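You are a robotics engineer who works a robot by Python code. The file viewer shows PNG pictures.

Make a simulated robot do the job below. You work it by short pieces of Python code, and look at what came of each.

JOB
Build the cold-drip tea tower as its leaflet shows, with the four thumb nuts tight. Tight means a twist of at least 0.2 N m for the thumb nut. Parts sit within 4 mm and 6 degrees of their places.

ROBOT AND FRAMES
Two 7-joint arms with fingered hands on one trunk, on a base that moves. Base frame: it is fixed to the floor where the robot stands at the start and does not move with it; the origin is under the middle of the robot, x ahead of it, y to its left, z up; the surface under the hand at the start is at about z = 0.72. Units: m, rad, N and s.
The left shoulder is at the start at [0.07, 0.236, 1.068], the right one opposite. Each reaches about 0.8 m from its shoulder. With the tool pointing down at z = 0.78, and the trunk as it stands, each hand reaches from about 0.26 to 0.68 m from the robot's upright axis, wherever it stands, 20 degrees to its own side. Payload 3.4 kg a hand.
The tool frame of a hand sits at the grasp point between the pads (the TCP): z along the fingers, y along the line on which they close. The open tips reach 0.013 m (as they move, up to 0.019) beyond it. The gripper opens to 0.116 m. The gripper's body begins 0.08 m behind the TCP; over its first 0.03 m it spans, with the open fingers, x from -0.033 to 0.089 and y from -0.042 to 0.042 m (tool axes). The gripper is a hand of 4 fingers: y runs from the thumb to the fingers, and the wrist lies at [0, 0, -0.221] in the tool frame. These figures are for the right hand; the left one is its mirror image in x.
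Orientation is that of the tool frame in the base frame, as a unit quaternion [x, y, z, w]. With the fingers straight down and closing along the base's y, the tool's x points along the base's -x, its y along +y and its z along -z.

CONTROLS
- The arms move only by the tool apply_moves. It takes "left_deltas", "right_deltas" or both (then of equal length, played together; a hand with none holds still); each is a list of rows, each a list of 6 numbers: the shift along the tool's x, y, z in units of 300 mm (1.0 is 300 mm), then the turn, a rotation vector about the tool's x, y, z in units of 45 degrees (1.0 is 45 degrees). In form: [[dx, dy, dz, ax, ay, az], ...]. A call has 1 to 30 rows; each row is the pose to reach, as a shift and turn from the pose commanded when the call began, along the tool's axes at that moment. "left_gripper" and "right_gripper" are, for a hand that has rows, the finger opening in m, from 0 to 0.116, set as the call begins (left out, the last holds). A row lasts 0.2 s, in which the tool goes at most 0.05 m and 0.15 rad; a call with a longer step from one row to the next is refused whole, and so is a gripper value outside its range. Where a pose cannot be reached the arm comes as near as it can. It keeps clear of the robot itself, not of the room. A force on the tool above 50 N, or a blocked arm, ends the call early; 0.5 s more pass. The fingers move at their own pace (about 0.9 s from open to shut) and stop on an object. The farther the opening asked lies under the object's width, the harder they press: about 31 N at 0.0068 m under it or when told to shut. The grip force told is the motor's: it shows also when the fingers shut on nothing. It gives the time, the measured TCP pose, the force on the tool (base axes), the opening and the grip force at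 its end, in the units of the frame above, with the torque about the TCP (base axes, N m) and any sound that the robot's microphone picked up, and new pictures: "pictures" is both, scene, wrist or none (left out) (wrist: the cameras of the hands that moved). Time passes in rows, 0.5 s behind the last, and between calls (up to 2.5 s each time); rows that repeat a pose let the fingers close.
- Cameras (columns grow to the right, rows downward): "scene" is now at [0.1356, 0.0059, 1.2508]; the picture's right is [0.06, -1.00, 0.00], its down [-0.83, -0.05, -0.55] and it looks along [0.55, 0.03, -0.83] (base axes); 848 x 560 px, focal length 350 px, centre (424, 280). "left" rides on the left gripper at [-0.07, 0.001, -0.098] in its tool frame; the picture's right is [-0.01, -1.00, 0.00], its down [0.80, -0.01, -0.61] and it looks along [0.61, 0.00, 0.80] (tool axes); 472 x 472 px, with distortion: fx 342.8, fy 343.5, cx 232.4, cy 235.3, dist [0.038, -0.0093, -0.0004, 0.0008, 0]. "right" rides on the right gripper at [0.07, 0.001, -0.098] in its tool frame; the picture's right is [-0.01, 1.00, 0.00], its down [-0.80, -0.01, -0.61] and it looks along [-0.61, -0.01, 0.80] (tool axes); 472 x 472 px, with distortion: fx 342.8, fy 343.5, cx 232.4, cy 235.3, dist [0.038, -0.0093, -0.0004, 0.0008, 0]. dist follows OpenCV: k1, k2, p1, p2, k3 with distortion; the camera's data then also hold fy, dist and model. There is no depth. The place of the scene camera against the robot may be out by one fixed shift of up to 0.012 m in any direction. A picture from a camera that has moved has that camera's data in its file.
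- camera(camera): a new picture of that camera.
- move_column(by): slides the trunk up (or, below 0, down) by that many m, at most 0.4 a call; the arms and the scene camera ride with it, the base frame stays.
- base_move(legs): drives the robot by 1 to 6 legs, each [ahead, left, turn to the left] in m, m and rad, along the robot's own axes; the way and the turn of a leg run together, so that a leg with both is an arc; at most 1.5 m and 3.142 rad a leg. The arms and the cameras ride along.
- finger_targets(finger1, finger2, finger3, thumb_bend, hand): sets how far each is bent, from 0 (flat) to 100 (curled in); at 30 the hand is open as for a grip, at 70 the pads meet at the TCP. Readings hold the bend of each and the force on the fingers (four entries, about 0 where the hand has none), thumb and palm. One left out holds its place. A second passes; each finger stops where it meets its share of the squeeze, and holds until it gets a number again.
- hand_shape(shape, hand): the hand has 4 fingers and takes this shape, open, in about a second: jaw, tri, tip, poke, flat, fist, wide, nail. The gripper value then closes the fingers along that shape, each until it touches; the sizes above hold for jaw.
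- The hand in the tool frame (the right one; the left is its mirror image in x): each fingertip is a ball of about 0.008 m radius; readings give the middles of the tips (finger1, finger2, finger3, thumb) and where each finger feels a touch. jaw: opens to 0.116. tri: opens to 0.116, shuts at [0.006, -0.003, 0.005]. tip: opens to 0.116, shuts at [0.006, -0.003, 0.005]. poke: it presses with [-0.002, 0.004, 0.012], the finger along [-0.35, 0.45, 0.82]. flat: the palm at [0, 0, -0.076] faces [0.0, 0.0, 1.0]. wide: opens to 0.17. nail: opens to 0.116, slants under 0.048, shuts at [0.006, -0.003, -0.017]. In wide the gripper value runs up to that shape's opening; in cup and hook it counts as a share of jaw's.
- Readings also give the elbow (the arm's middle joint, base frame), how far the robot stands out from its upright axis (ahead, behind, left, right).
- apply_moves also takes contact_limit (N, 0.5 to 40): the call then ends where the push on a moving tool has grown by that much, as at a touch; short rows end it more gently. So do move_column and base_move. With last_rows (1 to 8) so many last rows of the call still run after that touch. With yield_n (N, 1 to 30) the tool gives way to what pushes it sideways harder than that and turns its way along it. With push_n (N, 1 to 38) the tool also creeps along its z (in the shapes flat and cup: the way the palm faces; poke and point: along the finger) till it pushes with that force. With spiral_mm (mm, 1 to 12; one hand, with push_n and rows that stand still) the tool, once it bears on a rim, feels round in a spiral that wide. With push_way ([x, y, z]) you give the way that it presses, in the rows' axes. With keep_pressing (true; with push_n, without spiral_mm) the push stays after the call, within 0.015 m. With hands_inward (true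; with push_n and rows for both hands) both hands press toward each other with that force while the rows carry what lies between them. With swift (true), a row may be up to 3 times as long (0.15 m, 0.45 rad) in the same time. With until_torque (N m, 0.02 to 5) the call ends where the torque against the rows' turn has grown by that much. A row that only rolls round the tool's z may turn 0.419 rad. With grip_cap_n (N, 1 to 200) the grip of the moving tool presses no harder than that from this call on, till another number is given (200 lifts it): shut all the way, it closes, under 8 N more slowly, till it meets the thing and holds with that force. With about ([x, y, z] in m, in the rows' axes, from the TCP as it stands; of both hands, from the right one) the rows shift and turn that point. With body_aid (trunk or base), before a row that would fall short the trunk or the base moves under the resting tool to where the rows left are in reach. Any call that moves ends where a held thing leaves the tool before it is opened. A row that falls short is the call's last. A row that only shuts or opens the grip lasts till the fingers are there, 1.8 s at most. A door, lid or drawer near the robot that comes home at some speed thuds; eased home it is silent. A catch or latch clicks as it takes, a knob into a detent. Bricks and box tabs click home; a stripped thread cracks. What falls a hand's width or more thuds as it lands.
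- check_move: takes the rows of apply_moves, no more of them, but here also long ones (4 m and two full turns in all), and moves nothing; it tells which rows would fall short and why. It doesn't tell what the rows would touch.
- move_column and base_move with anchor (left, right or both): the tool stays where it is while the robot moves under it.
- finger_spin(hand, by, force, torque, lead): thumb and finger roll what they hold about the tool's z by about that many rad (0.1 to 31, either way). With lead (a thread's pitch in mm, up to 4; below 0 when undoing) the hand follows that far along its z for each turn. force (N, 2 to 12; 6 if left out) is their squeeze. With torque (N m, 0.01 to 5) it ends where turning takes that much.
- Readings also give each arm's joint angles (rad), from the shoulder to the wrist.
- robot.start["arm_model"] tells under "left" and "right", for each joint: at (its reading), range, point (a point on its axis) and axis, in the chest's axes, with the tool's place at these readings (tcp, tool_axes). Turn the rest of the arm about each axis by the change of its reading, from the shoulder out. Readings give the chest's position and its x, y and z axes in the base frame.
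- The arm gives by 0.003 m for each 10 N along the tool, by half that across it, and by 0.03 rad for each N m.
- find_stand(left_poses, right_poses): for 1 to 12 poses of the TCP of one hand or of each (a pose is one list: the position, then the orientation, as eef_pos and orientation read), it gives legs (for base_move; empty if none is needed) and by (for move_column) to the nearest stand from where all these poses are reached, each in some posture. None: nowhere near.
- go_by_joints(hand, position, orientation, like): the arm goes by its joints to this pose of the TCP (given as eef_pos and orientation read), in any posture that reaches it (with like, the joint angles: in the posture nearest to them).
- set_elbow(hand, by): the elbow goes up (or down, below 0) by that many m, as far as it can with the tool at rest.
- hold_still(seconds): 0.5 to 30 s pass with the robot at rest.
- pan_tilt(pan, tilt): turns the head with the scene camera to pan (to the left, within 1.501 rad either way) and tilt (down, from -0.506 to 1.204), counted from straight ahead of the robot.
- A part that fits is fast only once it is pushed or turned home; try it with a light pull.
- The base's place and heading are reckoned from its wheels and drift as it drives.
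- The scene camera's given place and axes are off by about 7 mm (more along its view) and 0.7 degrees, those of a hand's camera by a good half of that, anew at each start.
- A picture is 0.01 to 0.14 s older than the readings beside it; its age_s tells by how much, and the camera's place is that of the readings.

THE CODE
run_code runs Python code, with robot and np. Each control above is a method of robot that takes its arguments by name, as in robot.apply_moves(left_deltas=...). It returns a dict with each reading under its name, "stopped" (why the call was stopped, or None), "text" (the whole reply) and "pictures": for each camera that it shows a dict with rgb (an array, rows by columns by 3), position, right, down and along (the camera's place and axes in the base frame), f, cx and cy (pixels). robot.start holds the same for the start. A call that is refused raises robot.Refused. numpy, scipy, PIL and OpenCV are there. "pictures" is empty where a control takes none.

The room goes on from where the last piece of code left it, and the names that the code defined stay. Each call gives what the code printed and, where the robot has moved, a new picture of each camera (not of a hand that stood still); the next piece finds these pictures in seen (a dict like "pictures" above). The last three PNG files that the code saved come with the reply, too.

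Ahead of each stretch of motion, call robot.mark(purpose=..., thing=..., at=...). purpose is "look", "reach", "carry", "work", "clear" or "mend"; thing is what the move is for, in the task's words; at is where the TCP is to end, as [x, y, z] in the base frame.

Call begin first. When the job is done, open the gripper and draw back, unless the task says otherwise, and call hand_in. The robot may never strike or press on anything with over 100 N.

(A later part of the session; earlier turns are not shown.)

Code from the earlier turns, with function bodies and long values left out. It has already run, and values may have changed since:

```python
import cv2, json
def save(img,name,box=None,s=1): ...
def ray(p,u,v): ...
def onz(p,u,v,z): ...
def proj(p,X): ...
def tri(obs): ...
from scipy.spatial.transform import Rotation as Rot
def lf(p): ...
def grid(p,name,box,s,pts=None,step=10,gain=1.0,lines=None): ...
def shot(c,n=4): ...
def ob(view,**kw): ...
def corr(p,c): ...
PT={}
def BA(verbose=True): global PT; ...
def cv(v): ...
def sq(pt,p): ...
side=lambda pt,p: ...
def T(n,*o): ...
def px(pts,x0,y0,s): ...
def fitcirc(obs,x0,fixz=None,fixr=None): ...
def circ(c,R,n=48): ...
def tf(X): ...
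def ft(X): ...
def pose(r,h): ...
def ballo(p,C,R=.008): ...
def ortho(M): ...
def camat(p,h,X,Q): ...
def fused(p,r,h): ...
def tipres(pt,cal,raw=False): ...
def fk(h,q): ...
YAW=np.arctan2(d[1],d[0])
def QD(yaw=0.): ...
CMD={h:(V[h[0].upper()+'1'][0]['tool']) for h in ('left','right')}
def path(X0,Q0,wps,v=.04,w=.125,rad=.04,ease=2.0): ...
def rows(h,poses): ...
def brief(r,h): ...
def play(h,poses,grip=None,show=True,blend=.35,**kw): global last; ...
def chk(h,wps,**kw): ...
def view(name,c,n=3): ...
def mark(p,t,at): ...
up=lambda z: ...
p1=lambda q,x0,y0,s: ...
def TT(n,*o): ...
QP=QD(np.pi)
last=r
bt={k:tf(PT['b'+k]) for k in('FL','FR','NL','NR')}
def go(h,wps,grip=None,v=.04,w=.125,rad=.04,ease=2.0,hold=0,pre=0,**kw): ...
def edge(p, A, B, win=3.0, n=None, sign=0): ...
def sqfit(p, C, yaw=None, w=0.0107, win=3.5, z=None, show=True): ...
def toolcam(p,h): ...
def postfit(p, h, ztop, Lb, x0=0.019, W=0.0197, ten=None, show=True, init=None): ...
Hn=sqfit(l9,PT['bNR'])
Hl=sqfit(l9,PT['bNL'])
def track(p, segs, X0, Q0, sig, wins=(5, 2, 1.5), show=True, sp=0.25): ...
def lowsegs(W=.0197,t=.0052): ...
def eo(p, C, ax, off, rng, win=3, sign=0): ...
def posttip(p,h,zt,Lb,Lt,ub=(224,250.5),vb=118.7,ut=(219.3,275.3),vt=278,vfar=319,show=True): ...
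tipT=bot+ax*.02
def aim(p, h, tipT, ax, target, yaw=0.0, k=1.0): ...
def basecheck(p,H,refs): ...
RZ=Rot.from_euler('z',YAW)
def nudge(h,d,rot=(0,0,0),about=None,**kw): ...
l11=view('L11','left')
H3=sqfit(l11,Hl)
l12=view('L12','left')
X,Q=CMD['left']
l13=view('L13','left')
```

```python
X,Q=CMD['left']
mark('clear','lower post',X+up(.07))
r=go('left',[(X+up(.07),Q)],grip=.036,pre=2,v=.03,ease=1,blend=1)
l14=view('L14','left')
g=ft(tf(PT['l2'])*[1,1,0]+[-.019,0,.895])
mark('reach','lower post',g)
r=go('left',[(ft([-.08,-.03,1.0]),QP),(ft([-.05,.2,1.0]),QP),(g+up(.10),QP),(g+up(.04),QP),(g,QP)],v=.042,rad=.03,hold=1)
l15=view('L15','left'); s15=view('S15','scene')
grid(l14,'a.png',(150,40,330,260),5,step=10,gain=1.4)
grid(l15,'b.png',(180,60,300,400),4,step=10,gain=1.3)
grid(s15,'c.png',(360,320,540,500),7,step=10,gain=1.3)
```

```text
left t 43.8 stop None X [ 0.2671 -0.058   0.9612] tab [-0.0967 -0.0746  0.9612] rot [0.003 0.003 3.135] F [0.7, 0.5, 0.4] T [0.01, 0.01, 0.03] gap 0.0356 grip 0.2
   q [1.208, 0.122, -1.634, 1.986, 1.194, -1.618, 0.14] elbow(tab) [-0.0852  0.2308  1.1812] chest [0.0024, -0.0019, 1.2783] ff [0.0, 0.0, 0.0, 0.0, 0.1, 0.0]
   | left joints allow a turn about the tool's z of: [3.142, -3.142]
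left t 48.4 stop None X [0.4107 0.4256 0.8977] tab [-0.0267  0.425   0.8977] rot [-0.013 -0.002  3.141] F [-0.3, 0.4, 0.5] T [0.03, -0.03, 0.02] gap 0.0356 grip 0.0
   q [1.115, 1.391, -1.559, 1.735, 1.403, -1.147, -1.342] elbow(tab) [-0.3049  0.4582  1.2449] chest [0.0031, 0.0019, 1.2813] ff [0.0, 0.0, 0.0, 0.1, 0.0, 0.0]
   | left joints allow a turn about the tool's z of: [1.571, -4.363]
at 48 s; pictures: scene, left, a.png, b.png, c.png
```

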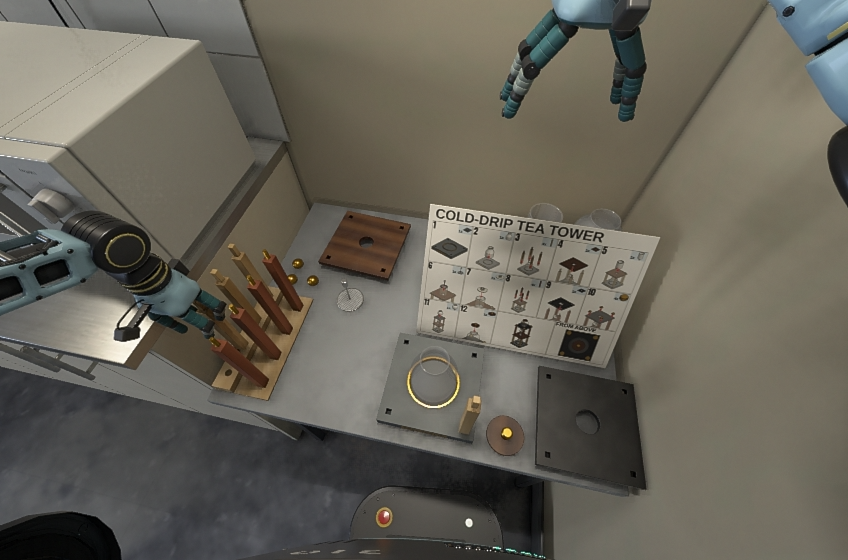

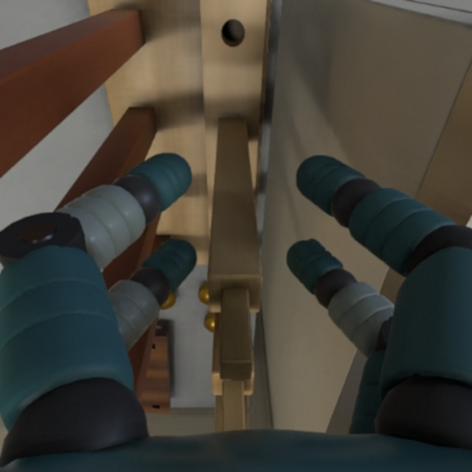

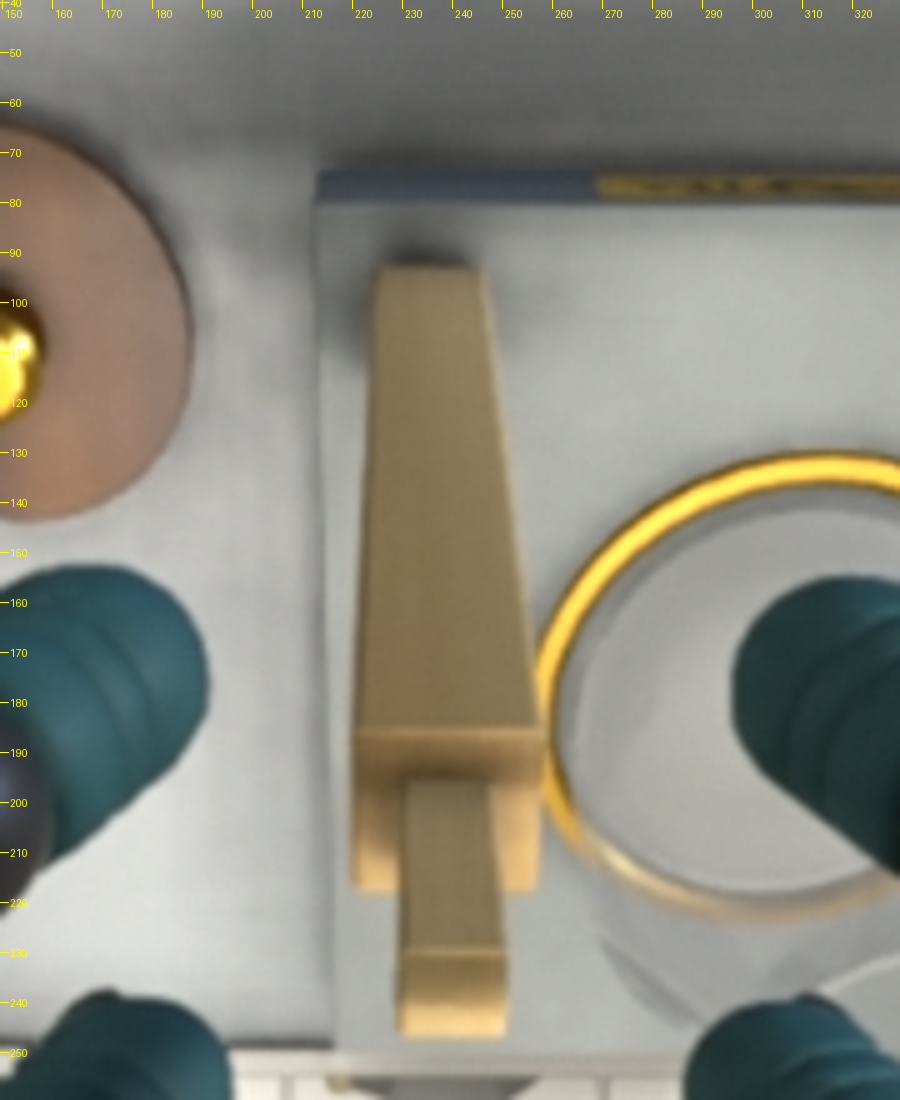

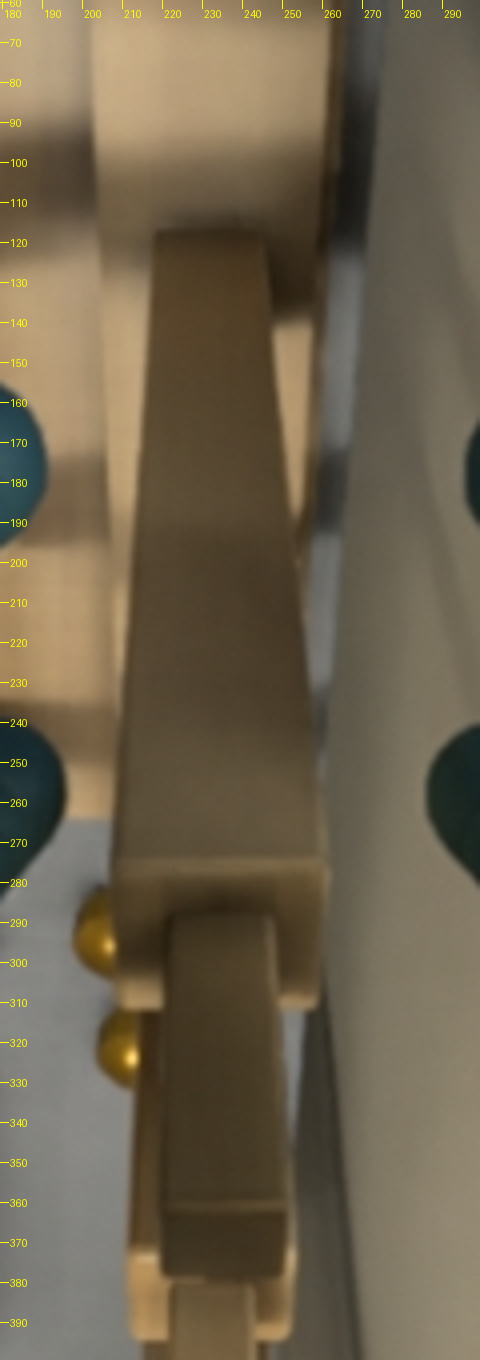

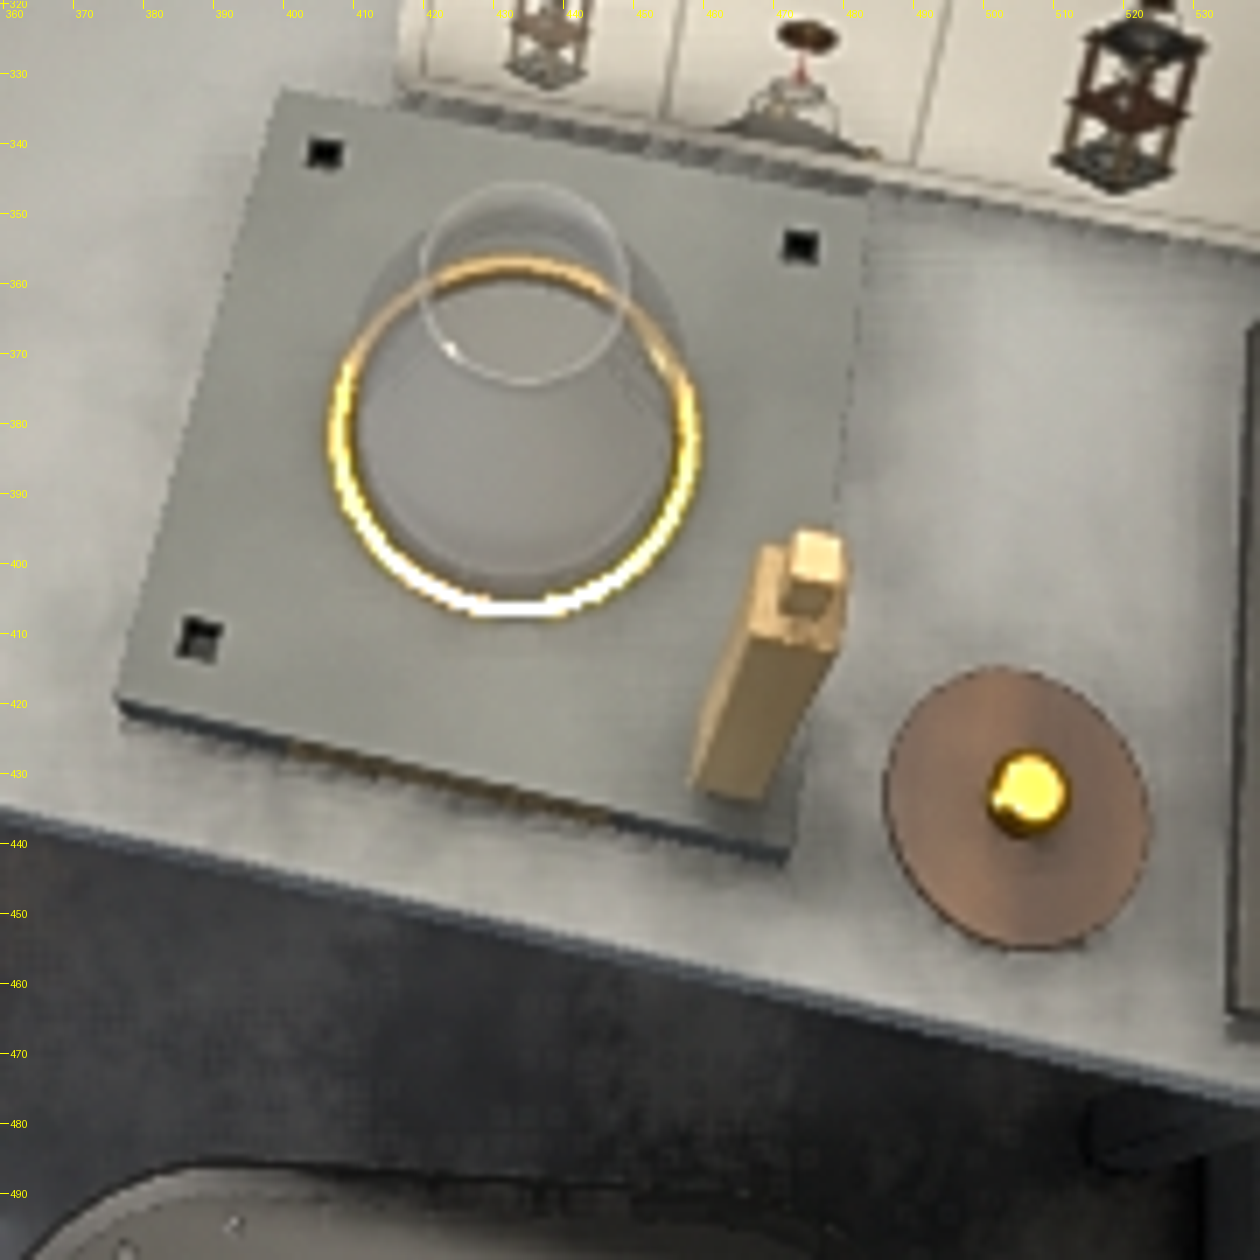

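```python
def brief(r,h):
    X,Q=pose(r,h); z=RZ.inv().apply(Q.apply([0,0,1])); x=RZ.inv().apply(Q.apply([-1,0,0]))
    print(h,'t',r.get('clock'),'tab',tf(X),'lean',z[:2].round(3),'yaw %.3f'%np.arctan2(x[1],x[0]),'F',r[h+'_wrist_force'],'T',r[h+'_ft_torque'],'gap',r[h+'_finger_gap'],'ff',r[h+'_finger forces'])
    print('   q',r[h+'_joint angles'],'elbow(tab)',tf(r[h+'_elbow']).round(3),'chest',r['chest position'])
    known=('left_','right_','clock','trunk travel','robot x','stands out','chest','head pan','left joints','right joints')
    for l in r['text'].split('\n'):
        if not l.startswith(known) or 'touch' in l: print('   |',l)
def closeon(h,g,Qg,n=8,cap=200,k=.7):
    X,Q=pose(last,h); Xc,Qc=CMD[h]
    tg=(Xc+k*(g-X),Rot.from_rotvec(k*(Qg*Q.inv()).as_rotvec())*Qc)
    return play(h,[tg]*n,grip=0.0,grip_cap_n=cap)
r=closeon('left',g,QP)
zg=r['left_eef_pos'][2]; la=view('LA','left')
assert r['left_finger forces'][1]>15
hv=ft([bt['FR'][0]-.019,bt['FR'][1],.962])
mark('carry','lower post',hv+up(-.067))
X,Q=CMD['left']
w=[(X+up(.05),Q),(X+up(.235),QP),(ft([0,.27,1.13]),QP),(ft([.05,.05,1.075]),QP),(hv+up(.06),QP),(hv,QP)]
r=go('left',w,v=.042,rad=.04,ease=2.5,hold=1)
lb=view('LB','left')
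grid(lb,'b.png',(200,80,290,400),4.5,step=10,gain=1.3)
grid(lb,'c.png',(205,85,270,150),16,step=5,gain=1.3,pts=proj(lb,[PT['bFR']]))
```

```text
left t 50.4 tab [-0.0248  0.4224  0.895 ] lean [-0.004 -0.002] yaw 3.141 F [0.1, -0.7, -0.3] T [-0.01, 0.0, 0.0] gap 0.0049 ff [0.1, 28.4, 28.4, 0.0, 0.1, 0.0]
   q [1.114, 1.374, -1.559, 1.723, 1.407, -1.155, -1.337] elbow(tab) [-0.303  0.458  1.244] chest [0.0032, 0.002, 1.2813]
   | left_touch: [-, [0.0188, 0.0087, 0.0041], [0.019, -0.0115, 0.0041], -]
left t 56.4 tab [ 0.0571 -0.0737  0.96  ] lean [-0.     0.002] yaw 3.141 F [-1.2, -0.2, -0.8] T [-0.01, 0.01, -0.02] gap 0.0045 ff [0.1, 29.0, 29.0, 0.0, 0.1, 0.0]
   q [1.318, 0.021, -1.599, 1.407, 1.321, -1.497, -0.321] elbow(tab) [-0.073  0.206  1.212] chest [0.0042, -0.0012, 1.2824]
   | left_touch: [-, [0.019, 0.0089, 0.0039], [0.019, -0.01, 0.0036], -]
at 56 s; pictures: scene, left, b.png, c.png
```

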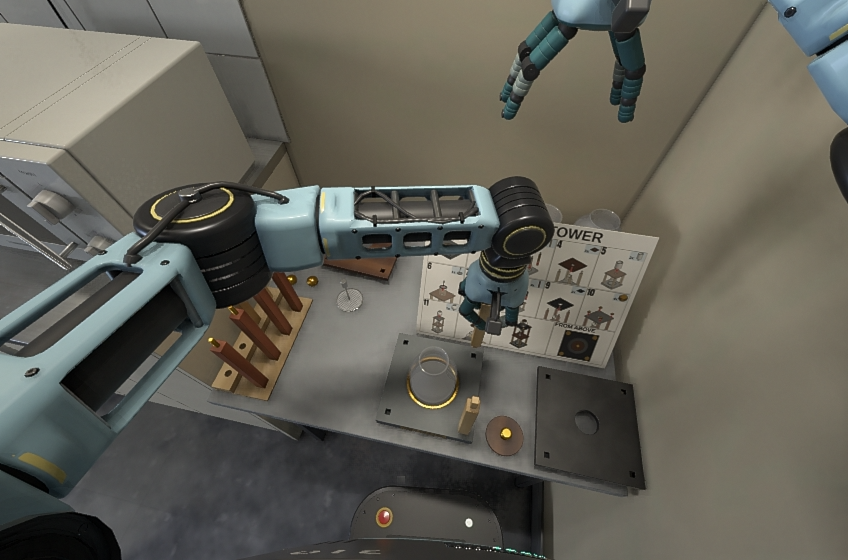

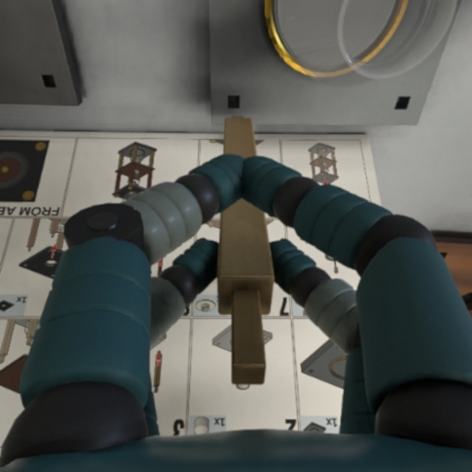

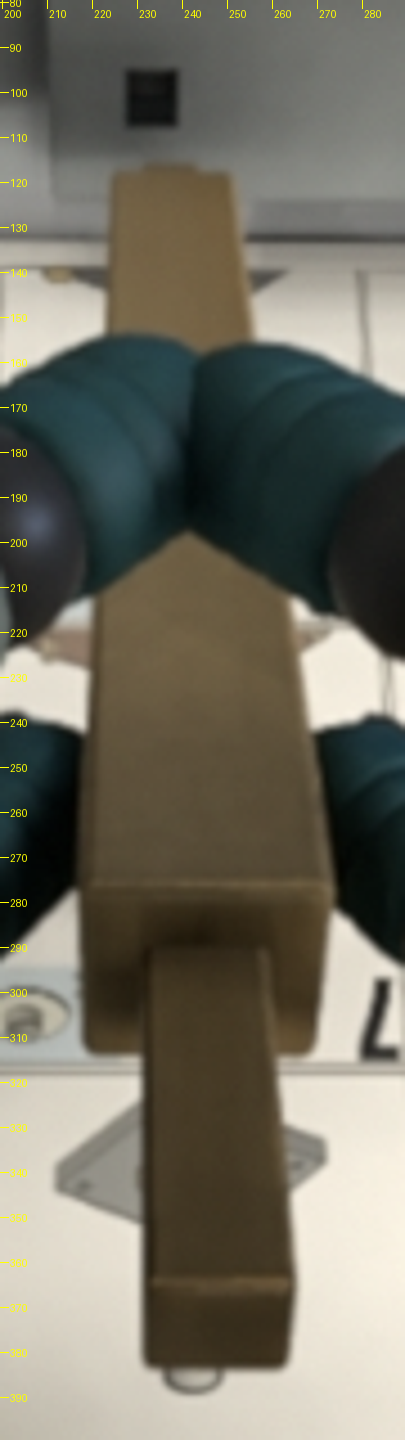

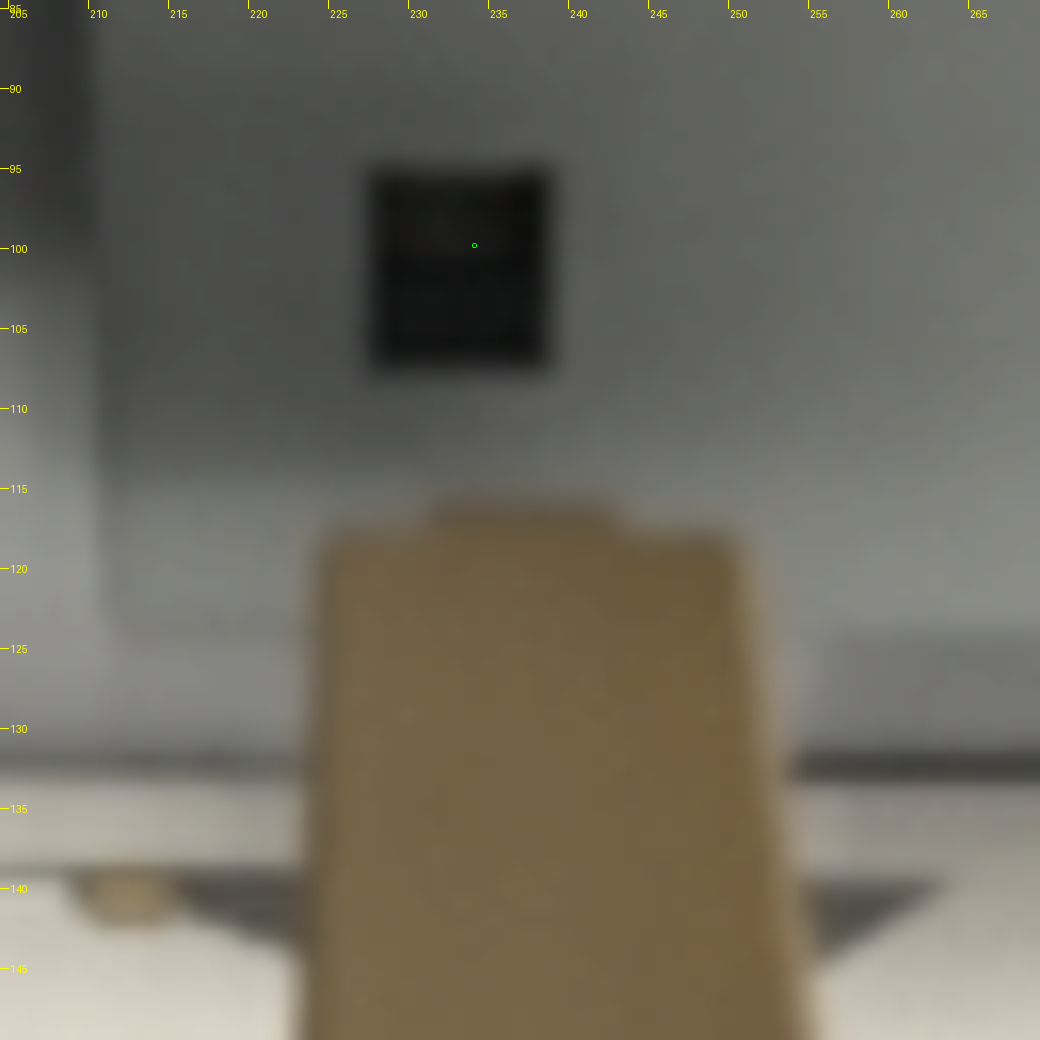

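```python
def lowmeasure(p,zg,un,vn,vf):
    zt=zg-.912; q=toolcam(p,'left')
    B=posttip(p,'left',zt,.16,.02)
    top=(onz(q,un,vn,zt)+onz(q,un-1.8,vf,zt))/2; bot=B+[.00985,0,0]; ax=(bot-top)/np.linalg.norm(bot-top); t=bot+ax*.02
    print('top',top,'axis',ax,'tip',t); return t,ax
def closecheck(p,tipT,H,h='left',show=True):
    # hole's near edge and sides in the strip that the post leaves free
    X,Q=p['tool']; a=proj(p,H+RZ.apply([[-.0053,-.0053,0],[-.0053,.0053,0]]))
    g=p['rgb'].astype(float).mean(2); v0=int(a[0,1])-4; u0=int(a[0,0])-5
    sub=cv2.blur(g,(9,1))[v0:v0+8,u0+6:u0+19]; i,j=np.unravel_index(np.argmin(sub),sub.shape); vc=v0+i; uc=u0+6+j
    eT=edge(p,(uc-3,vc-1.5),(uc+3,vc-1.5),3,sign=-1)[0]; vv=eT[1]+1.4
    eL=edge(p,(uc-7,vv-.3),(uc-7,vv+.3),5,sign=1)[0]; eR=edge(p,(uc+7,vv-.3),(uc+7,vv+.3),5,sign=-1)[0]
    Hc=onz(p,(eL[0]+eR[0])/2,eT[1],H[2])+RZ.apply([.0053,0,0]); tip=X+Q.apply(tipT); d=RZ.inv().apply(Hc-tip)
    if show: print('hole px',eL[0].round(2),eR[0].round(2),eT[1].round(2),'hole-tip',d)
    return d,Hc
tipT,ax=lowmeasure(lb,zg,245.2,275.3,313.8)
Hn=sqfit(lb,PT['bFR']); Hl=sqfit(lb,PT['bFL'])
A_=aim(lb,'left',tipT,ax,Hn+up(.007),k=0)
r=go('left',[A_],v=.02,ease=1.5,hold=1,blend=0)
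lc=view('LC','left'); d,Hc=closecheck(lc,tipT,Hn)
grid(lc,'c.png',(215,100,260,135),22,step=5,gain=1.5)
```

```text
bottom edges [223.8071 125.6981] [251.5019 125.6798] [227.0571 117.6223] [247.2519 117.7714] near edge [ 0.0084 -0.0004  0.143 ]
top [ 0.0173 -0.0007 -0.017 ] axis [0.0057 0.0019 1.    ] tip [ 0.0184 -0.0004  0.163 ]
sq [ 0.0753 -0.0749  0.7489] w 0.01054 0.01005
sq [0.0756 0.0737 0.7489] w 0.01055 0.01024
aim: shift(tab) [-0.0006 -0.0022 -0.0421] rot [0. 0. 0.]
left t 57.6 tab [ 0.0563 -0.0779  0.9194] lean [-0.002  0.002] yaw 3.141 F [-0.5, 0.6, 0.0] T [0.04, 0.01, 0.0] gap 0.0045 ff [0.0, 29.0, 29.1, 0.0, 0.1, 0.0]
   q [1.248, -0.012, -1.646, 1.328, 1.267, -1.429, -0.346] elbow(tab) [-0.071  0.193  1.193] chest [0.0042, -0.0012, 1.2824]
   | left_touch: [-, [0.0186, 0.0087, 0.0044], [0.0187, -0.0104, 0.0036], -]
hole px 232.06 245.27 111.68 hole-tip [ 0.      0.0016 -0.0075]
at 58 s; pictures: scene, left, c.png
```

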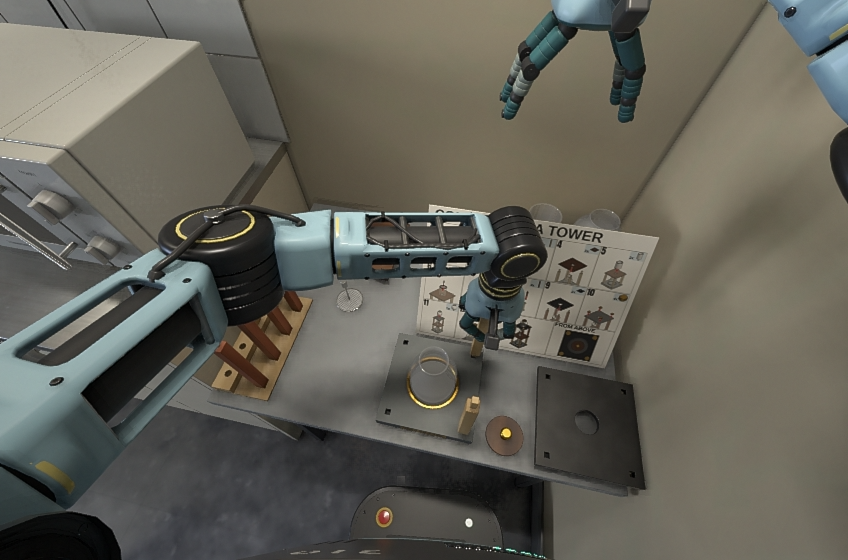

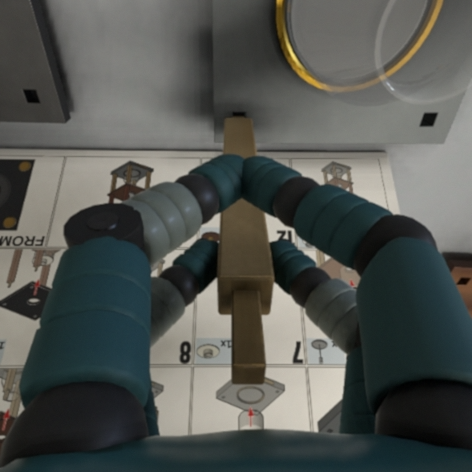

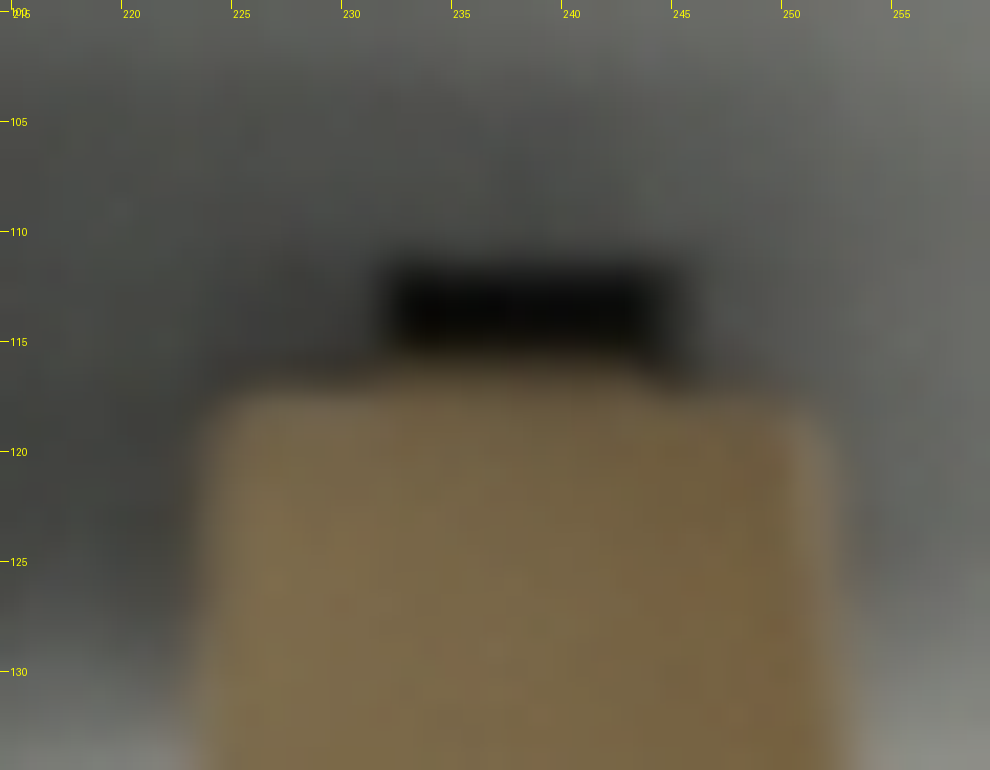

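```python
def insert(h,depth,d=(0,0),lim=6):
    X,Q=CMD[h]; s=RZ.apply([d[0],d[1],0])
    return go(h,[(X+s+up(-.002),Q),(X+s+up(-depth),Q)],v=.004,ease=0,rad=.0005,contact_limit=lim)
r=nudge('left',[0,.0015,-.0045],hold=1)
lc=view('LC','left'); d,Hc=closecheck(lc,tipT,Hc)
grid(lc,'c.png',(215,100,260,135),22,step=5,gain=1.5)
if abs(d[0])<.0007 and abs(d[1]-.0003)<.0006:
    mark('work','lower post',CMD['left'][0]+up(-.021))
    r=insert('left',.028,(d[0]*.5,(d[1]-.0003)*.5))
```

```text
left t 58.4 tab [ 0.0557 -0.0753  0.9165] lean [-0.     0.002] yaw 3.141 F [0.4, -0.4, -1.5] T [-0.01, 0.0, -0.03] gap 0.0045 ff [0.0, 29.0, 28.9, 0.0, 0.1, 0.0]
   q [1.239, -0.007, -1.651, 1.328, 1.26, -1.421, -0.347] elbow(tab) [-0.075  0.194  1.191] chest [0.0042, -0.0012, 1.2824]
   | left_touch: [-, [0.0192, 0.0087, 0.0036], [0.019, -0.0107, 0.0036], -]
hole px 229.21 242.53 113.54 hole-tip [ 0.0004 -0.0006 -0.0043]
at 58 s; pictures: scene, left, c.png
```

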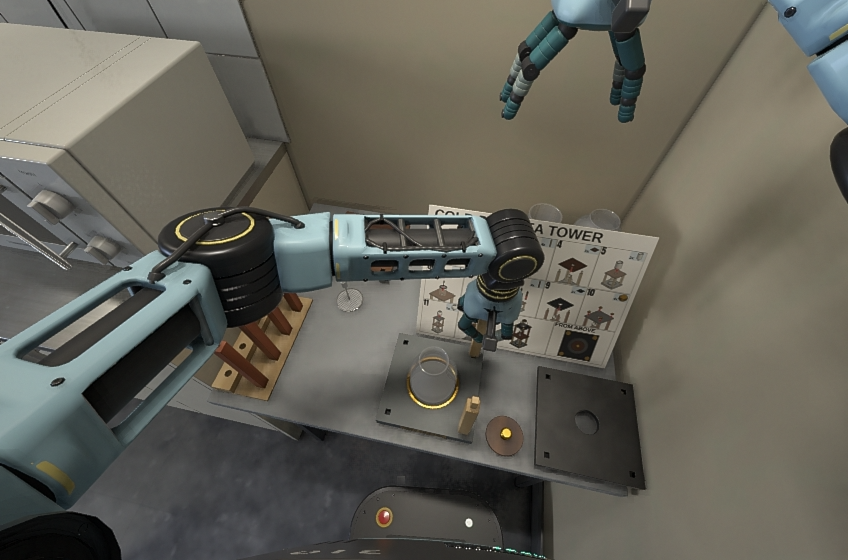

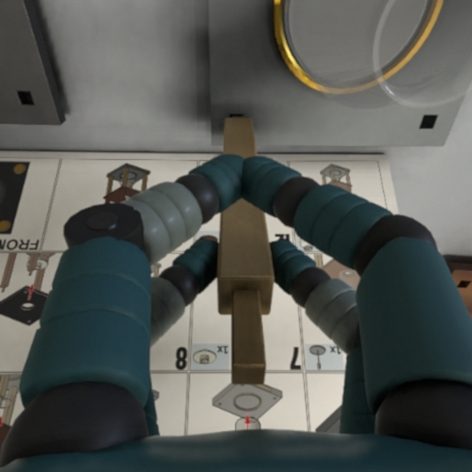

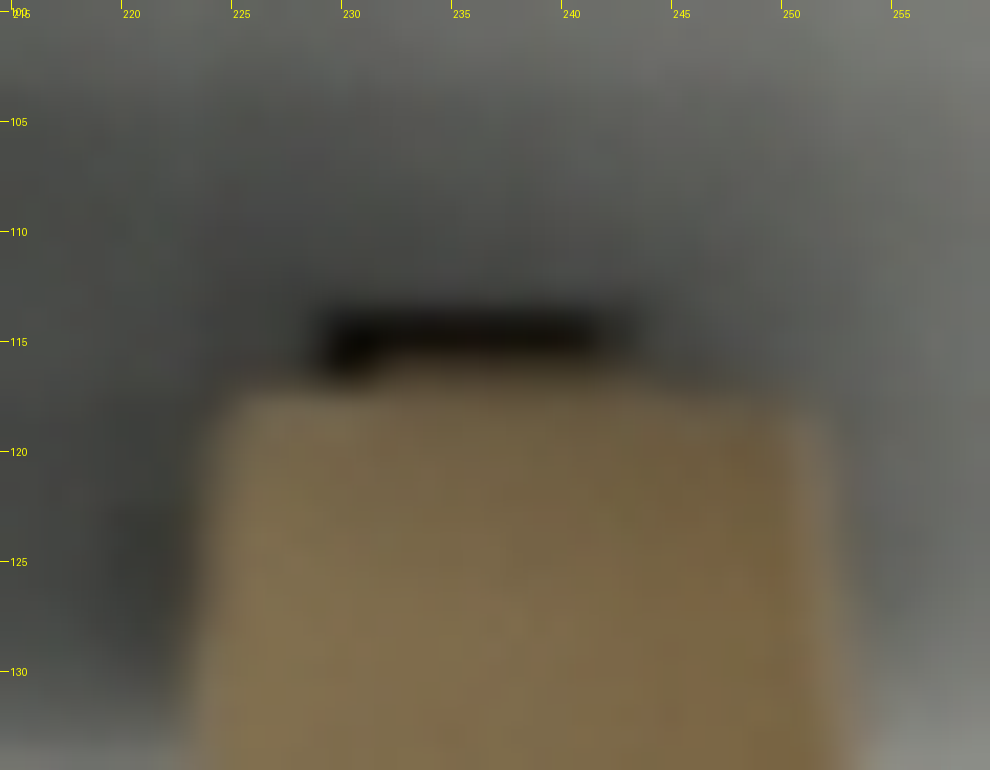

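```python
r=nudge('left',[.0004,-.001,-.002],hold=1)
lc=view('LC','left'); d,Hc=closecheck(lc,tipT,Hc)
grid(lc,'c.png',(215,100,260,135),22,step=5,gain=1.5)
if abs(d[0])<.0007 and abs(d[1]-.0003)<.0006:
    mark('work','lower post',CMD['left'][0]+up(-.021))
    r=insert('left',.026,(d[0]*.5,(d[1]-.0003)*.5))
```

```text
left t 58.9 tab [ 0.0563 -0.0772  0.9135] lean [-0.002  0.002] yaw 3.141 F [0.1, -1.1, -0.2] T [-0.03, 0.0, -0.03] gap 0.0045 ff [0.1, 29.0, 29.0, 0.0, 0.1, 0.1]
   q [1.237, -0.012, -1.653, 1.319, 1.258, -1.417, -0.351] elbow(tab) [-0.076  0.195  1.189] chest [0.0042, -0.0013, 1.2824]
   | left_touch: [-, [0.0192, 0.0093, 0.0035], [0.0193, -0.0101, 0.0044], -]
hole px 230.47 245.0 113.7 hole-tip [-0.0005  0.0008 -0.0014]
left t 60.7 tab [ 0.0568 -0.0762  0.895 ] lean [0.002 0.002] yaw 3.141 F [-1.1, 0.3, 1.1] T [0.01, -0.04, 0.0] gap 0.0046 ff [0.1, 30.3, 30.5, 0.1, 0.0, 0.1]
   q [1.234, -0.023, -1.695, 1.293, 1.265, -1.372, -0.354] elbow(tab) [-0.078  0.191  1.187] chest [0.0045, -0.001, 1.2796]
   | left_touch: [-, [0.0191, 0.0089, 0.0047], [0.019, -0.0106, 0.004], -]
   | stopped in row 7 (left hand): the force on the tool changed by as much as was asked; the commanded pose now lies on the row's line, as far along as the tool got
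at 61 s; pictures: scene, left, c.png
```

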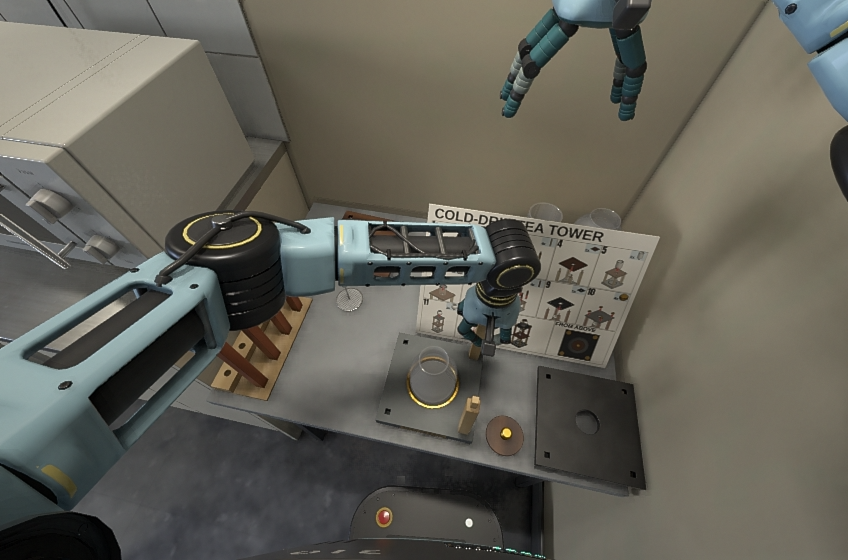

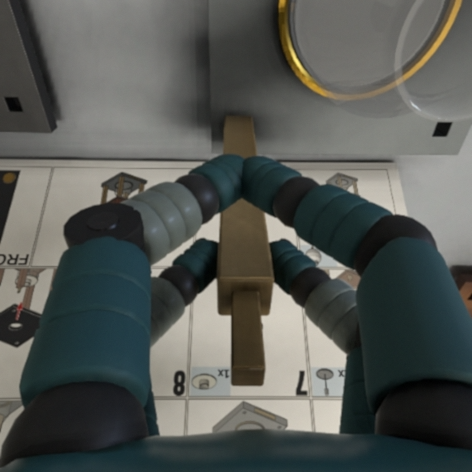

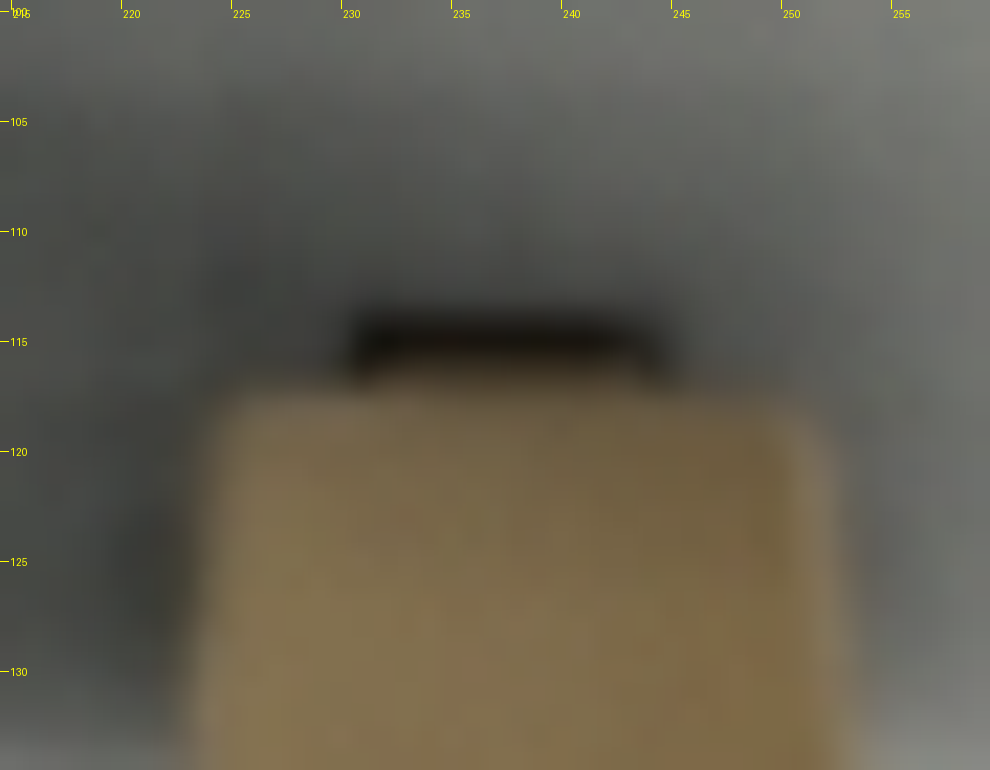

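```python
def fetch_low(name,via):
    X,Q=CMD['left']
    mark('clear','lower post',X+up(.065))
    r=go('left',[(X+up(.065),Q)],grip=.036,pre=2,v=.03,ease=1,blend=.8)
    view('LR'+name,'left')
    g=ft(tf(PT[name])*[1,1,0]+[-.019,0,.895])
    mark('reach','lower post',g)
    r=go('left',[(ft(p),QP) for p in via]+[(g+up(.10),QP),(g+up(.04),QP),(g,QP)],v=.042,rad=.03,ease=2.5)
    X,_=pose(r,'left'); assert np.linalg.norm(X-g)<.005
    r=closeon('left',g,QP)
    assert r['left_finger forces'][1]>15
    return r['left_eef_pos'][2]
zg=fetch_low('l3',[[.055,-.03,1.0]])
Hn=Hl.copy(); hv=Hn+RZ.apply([-.0185,0,0]); hv[2]=zg+.0255
mark('carry','lower post',hv+up(-.025))
X,Q=CMD['left']
w=[(X+up(.05),Q),(X+up(.235),QP),(ft([.045,.27,1.13]),QP),(hv+up(.09),QP),(hv,QP)]
r=go('left',w,v=.042,rad=.04,ease=3,hold=1,blend=0)
lb=view('LB','left')
grid(lb,'b.png',(200,80,290,400),4.5,step=10,gain=1.3)
grid(lb,'c.png',(215,100,260,135),22,step=5,gain=1.5)
```

```text
left t 63.0 tab [ 0.0538 -0.0748  0.9606] lean [0.002 0.002] yaw 3.141 F [0.3, -0.2, 0.3] T [-0.01, 0.02, -0.01] gap 0.0366 ff [0.0, 0.0, 0.0, 0.0, 0.0, 0.1]
   q [1.325, 0.019, -1.602, 1.415, 1.326, -1.497, -0.311] elbow(tab) [-0.069  0.205  1.213] chest [0.004, -0.0009, 1.2797]
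left t 67.8 tab [0.0376 0.4204 0.897 ] lean [-0.     0.002] yaw 3.141 F [0.0, -0.5, 0.9] T [0.01, -0.01, 0.01] gap 0.0366 ff [0.1, 0.1, 0.1, 0.0, 0.0, 0.0]
   q [1.222, 1.175, -1.606, 1.485, 1.457, -1.201, -1.386] elbow(tab) [-0.246  0.445  1.232] chest [0.0042, 0.0003, 1.2783]
left t 69.9 tab [0.036  0.4232 0.8949] lean [-0.     0.002] yaw 3.141 F [0.0, -0.1, -0.5] T [0.01, 0.01, -0.01] gap 0.0026 ff [0.0, 23.2, 23.2, 0.1, 0.0, 0.0]
   q [1.216, 1.18, -1.606, 1.487, 1.459, -1.196, -1.389] elbow(tab) [-0.249  0.442  1.231] chest [0.0043, 0.0004, 1.2783]
   | left_touch: [-, [0.0187, 0.0089, 0.0041], [0.0195, -0.0107, 0.0033], -]
left t 75.2 tab [0.0604 0.0724 0.9227] lean [-0.     0.002] yaw 3.141 F [-0.5, -0.1, -0.6] T [-0.02, 0.02, 0.03] gap 0.0029 ff [0.0, 27.5, 27.6, 0.0, 0.0, 0.0]
   q [1.274, 0.475, -1.637, 1.669, 1.279, -1.4, -0.492] elbow(tab) [-0.107  0.323  1.207] chest [0.0044, 0.0001, 1.282]
   | left_touch: [-, [0.0193, 0.009, 0.0046], [0.02, -0.0108, 0.004], -]
at 75 s; pictures: scene, left, b.png, c.png
```

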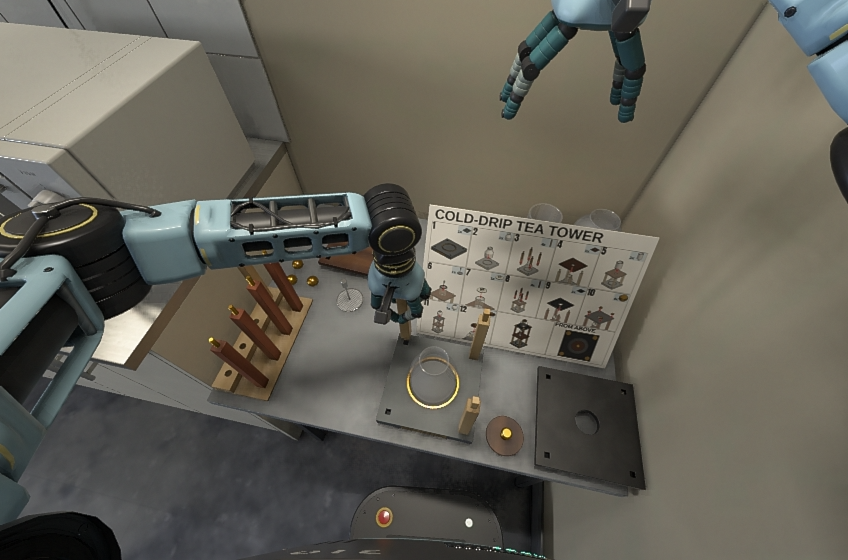

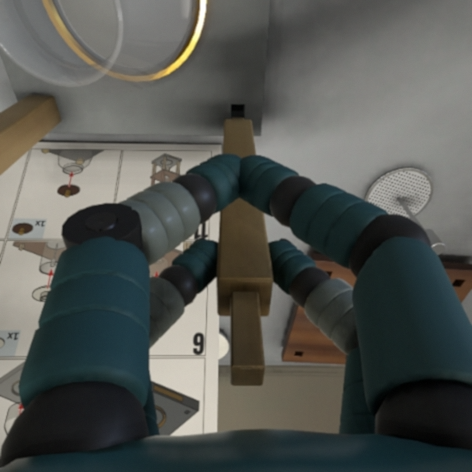

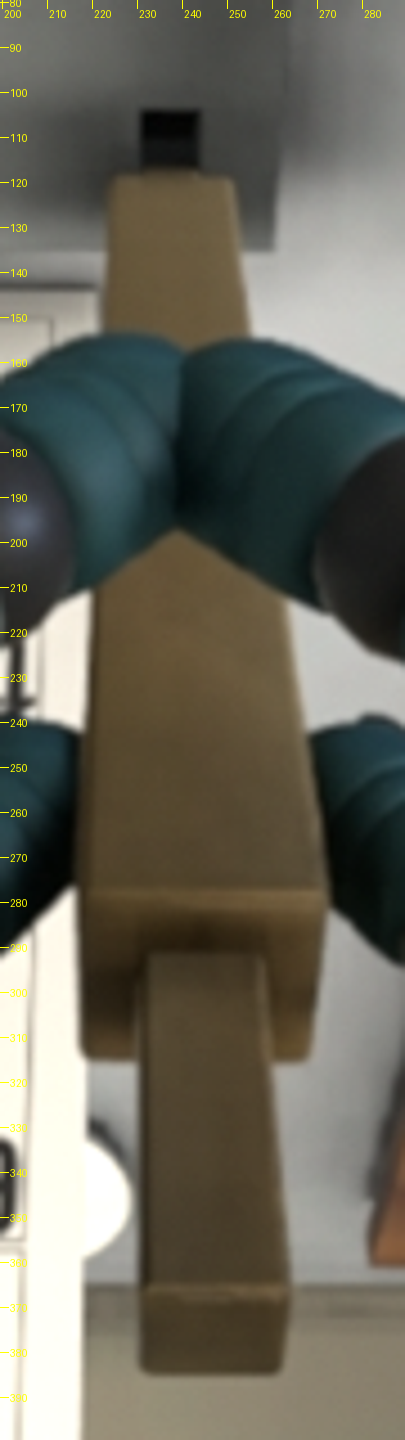

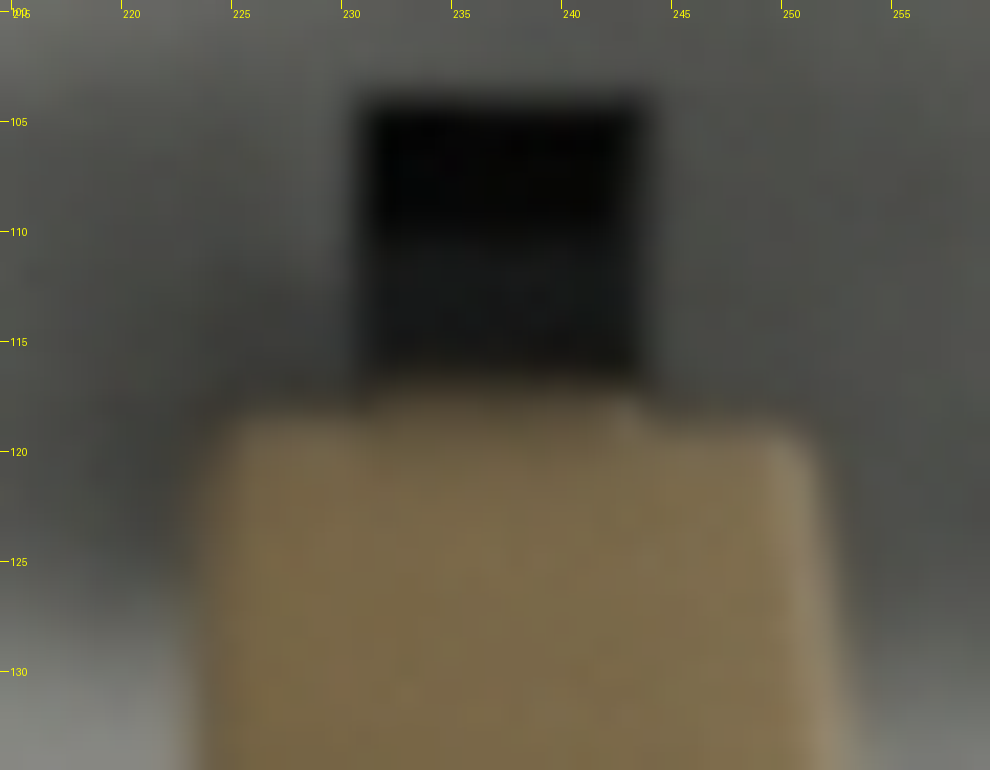

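```python
def closecheck(p,tipT,H,h='left',show=True,box=(222,254,96,122)):
    X,Q=p['tool']; g=cv2.blur(p['rgb'].astype(float).mean(2),(9,1)); u0,u1,v0,v1=box
    sub=g[v0:v1,u0:u1]; i,j=np.unravel_index(np.argmin(sub),sub.shape); vc=v0+i; uc=u0+j
    bg=np.median(g[v0:v0+3,uc]); th=(g[vc,uc]+bg)/2-.1*(bg-g[vc,uc])
    while g[vc-1,uc]<th: vc-=1
    eT=edge(p,(uc-2.5,vc-.5),(uc+2.5,vc-.5),2,sign=-1)[0]; vv=eT[1]+1.4
    eL=edge(p,(uc-7,vv-.3),(uc-7,vv+.3),5,sign=1)[0]; eR=edge(p,(uc+7,vv-.3),(uc+7,vv+.3),5,sign=-1)[0]
    Hc=onz(p,(eL[0]+eR[0])/2,eT[1],H[2])+RZ.apply([.0053,0,0]); tip=X+Q.apply(tipT); d=RZ.inv().apply(Hc-tip)
    if show: print('hole px',eL[0].round(2),eR[0].round(2),eT[1].round(2),'hole-tip',d,'hole',tf(Hc))
    return d,Hc
tipT,ax=lowmeasure(lb,zg,244.2,276.7,315.2)
d,Hc=closecheck(lb,tipT,Hn)
r=nudge('left',[d[0]*.85,(d[1]-.0003)*.7,d[2]+.003],v=.004,hold=1)
lc=view('LC','left'); d,Hc=closecheck(lc,tipT,Hc)
grid(lc,'c.png',(215,100,260,135),22,step=5,gain=1.5)
def finish(thing,d,depth=.026):
    if abs(d[0]+.0002)<.00065 and abs(d[1]-.0004)<.0006:
        mark('work',thing,CMD['left'][0]+up(d[2]-.018))
        return insert('left',depth,((d[0]+.0002)*.6,(d[1]-.0004)*.5))
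finish('lower post',d);
```

```text
bottom edges [224.6382 125.7148] [252.2684 125.6032] [227.8882 118.5664] [248.0184 119.0392] near edge [ 0.0091 -0.001   0.1429]
top [ 0.018  -0.0004 -0.0171] axis [ 0.0064 -0.0039  1.    ] tip [ 0.0191 -0.0011  0.1629]
hole px 230.81 243.93 104.04 hole-tip [-0.0054 -0.0002 -0.0111] hole [0.0745 0.0741 0.7489]
left t 76.2 tab [0.0555 0.0715 0.9148] lean [-0.     0.002] yaw 3.141 F [-1.0, 0.5, -0.5] T [0.0, 0.0, 0.01] gap 0.0029 ff [0.1, 27.7, 27.6, 0.1, 0.0, 0.0]
   q [1.255, 0.476, -1.649, 1.679, 1.258, -1.386, -0.476] elbow(tab) [-0.11   0.322  1.201] chest [0.0043, 0.0002, 1.282]
   | left_touch: [-, [0.0191, 0.0093, 0.0035], [0.018, -0.0112, 0.0039], -]
hole px 233.01 246.05 115.11 hole-tip [ 0.0003  0.0015 -0.0029] hole [0.0748 0.0749 0.7489]
at 76 s; pictures: scene, left, c.png
```

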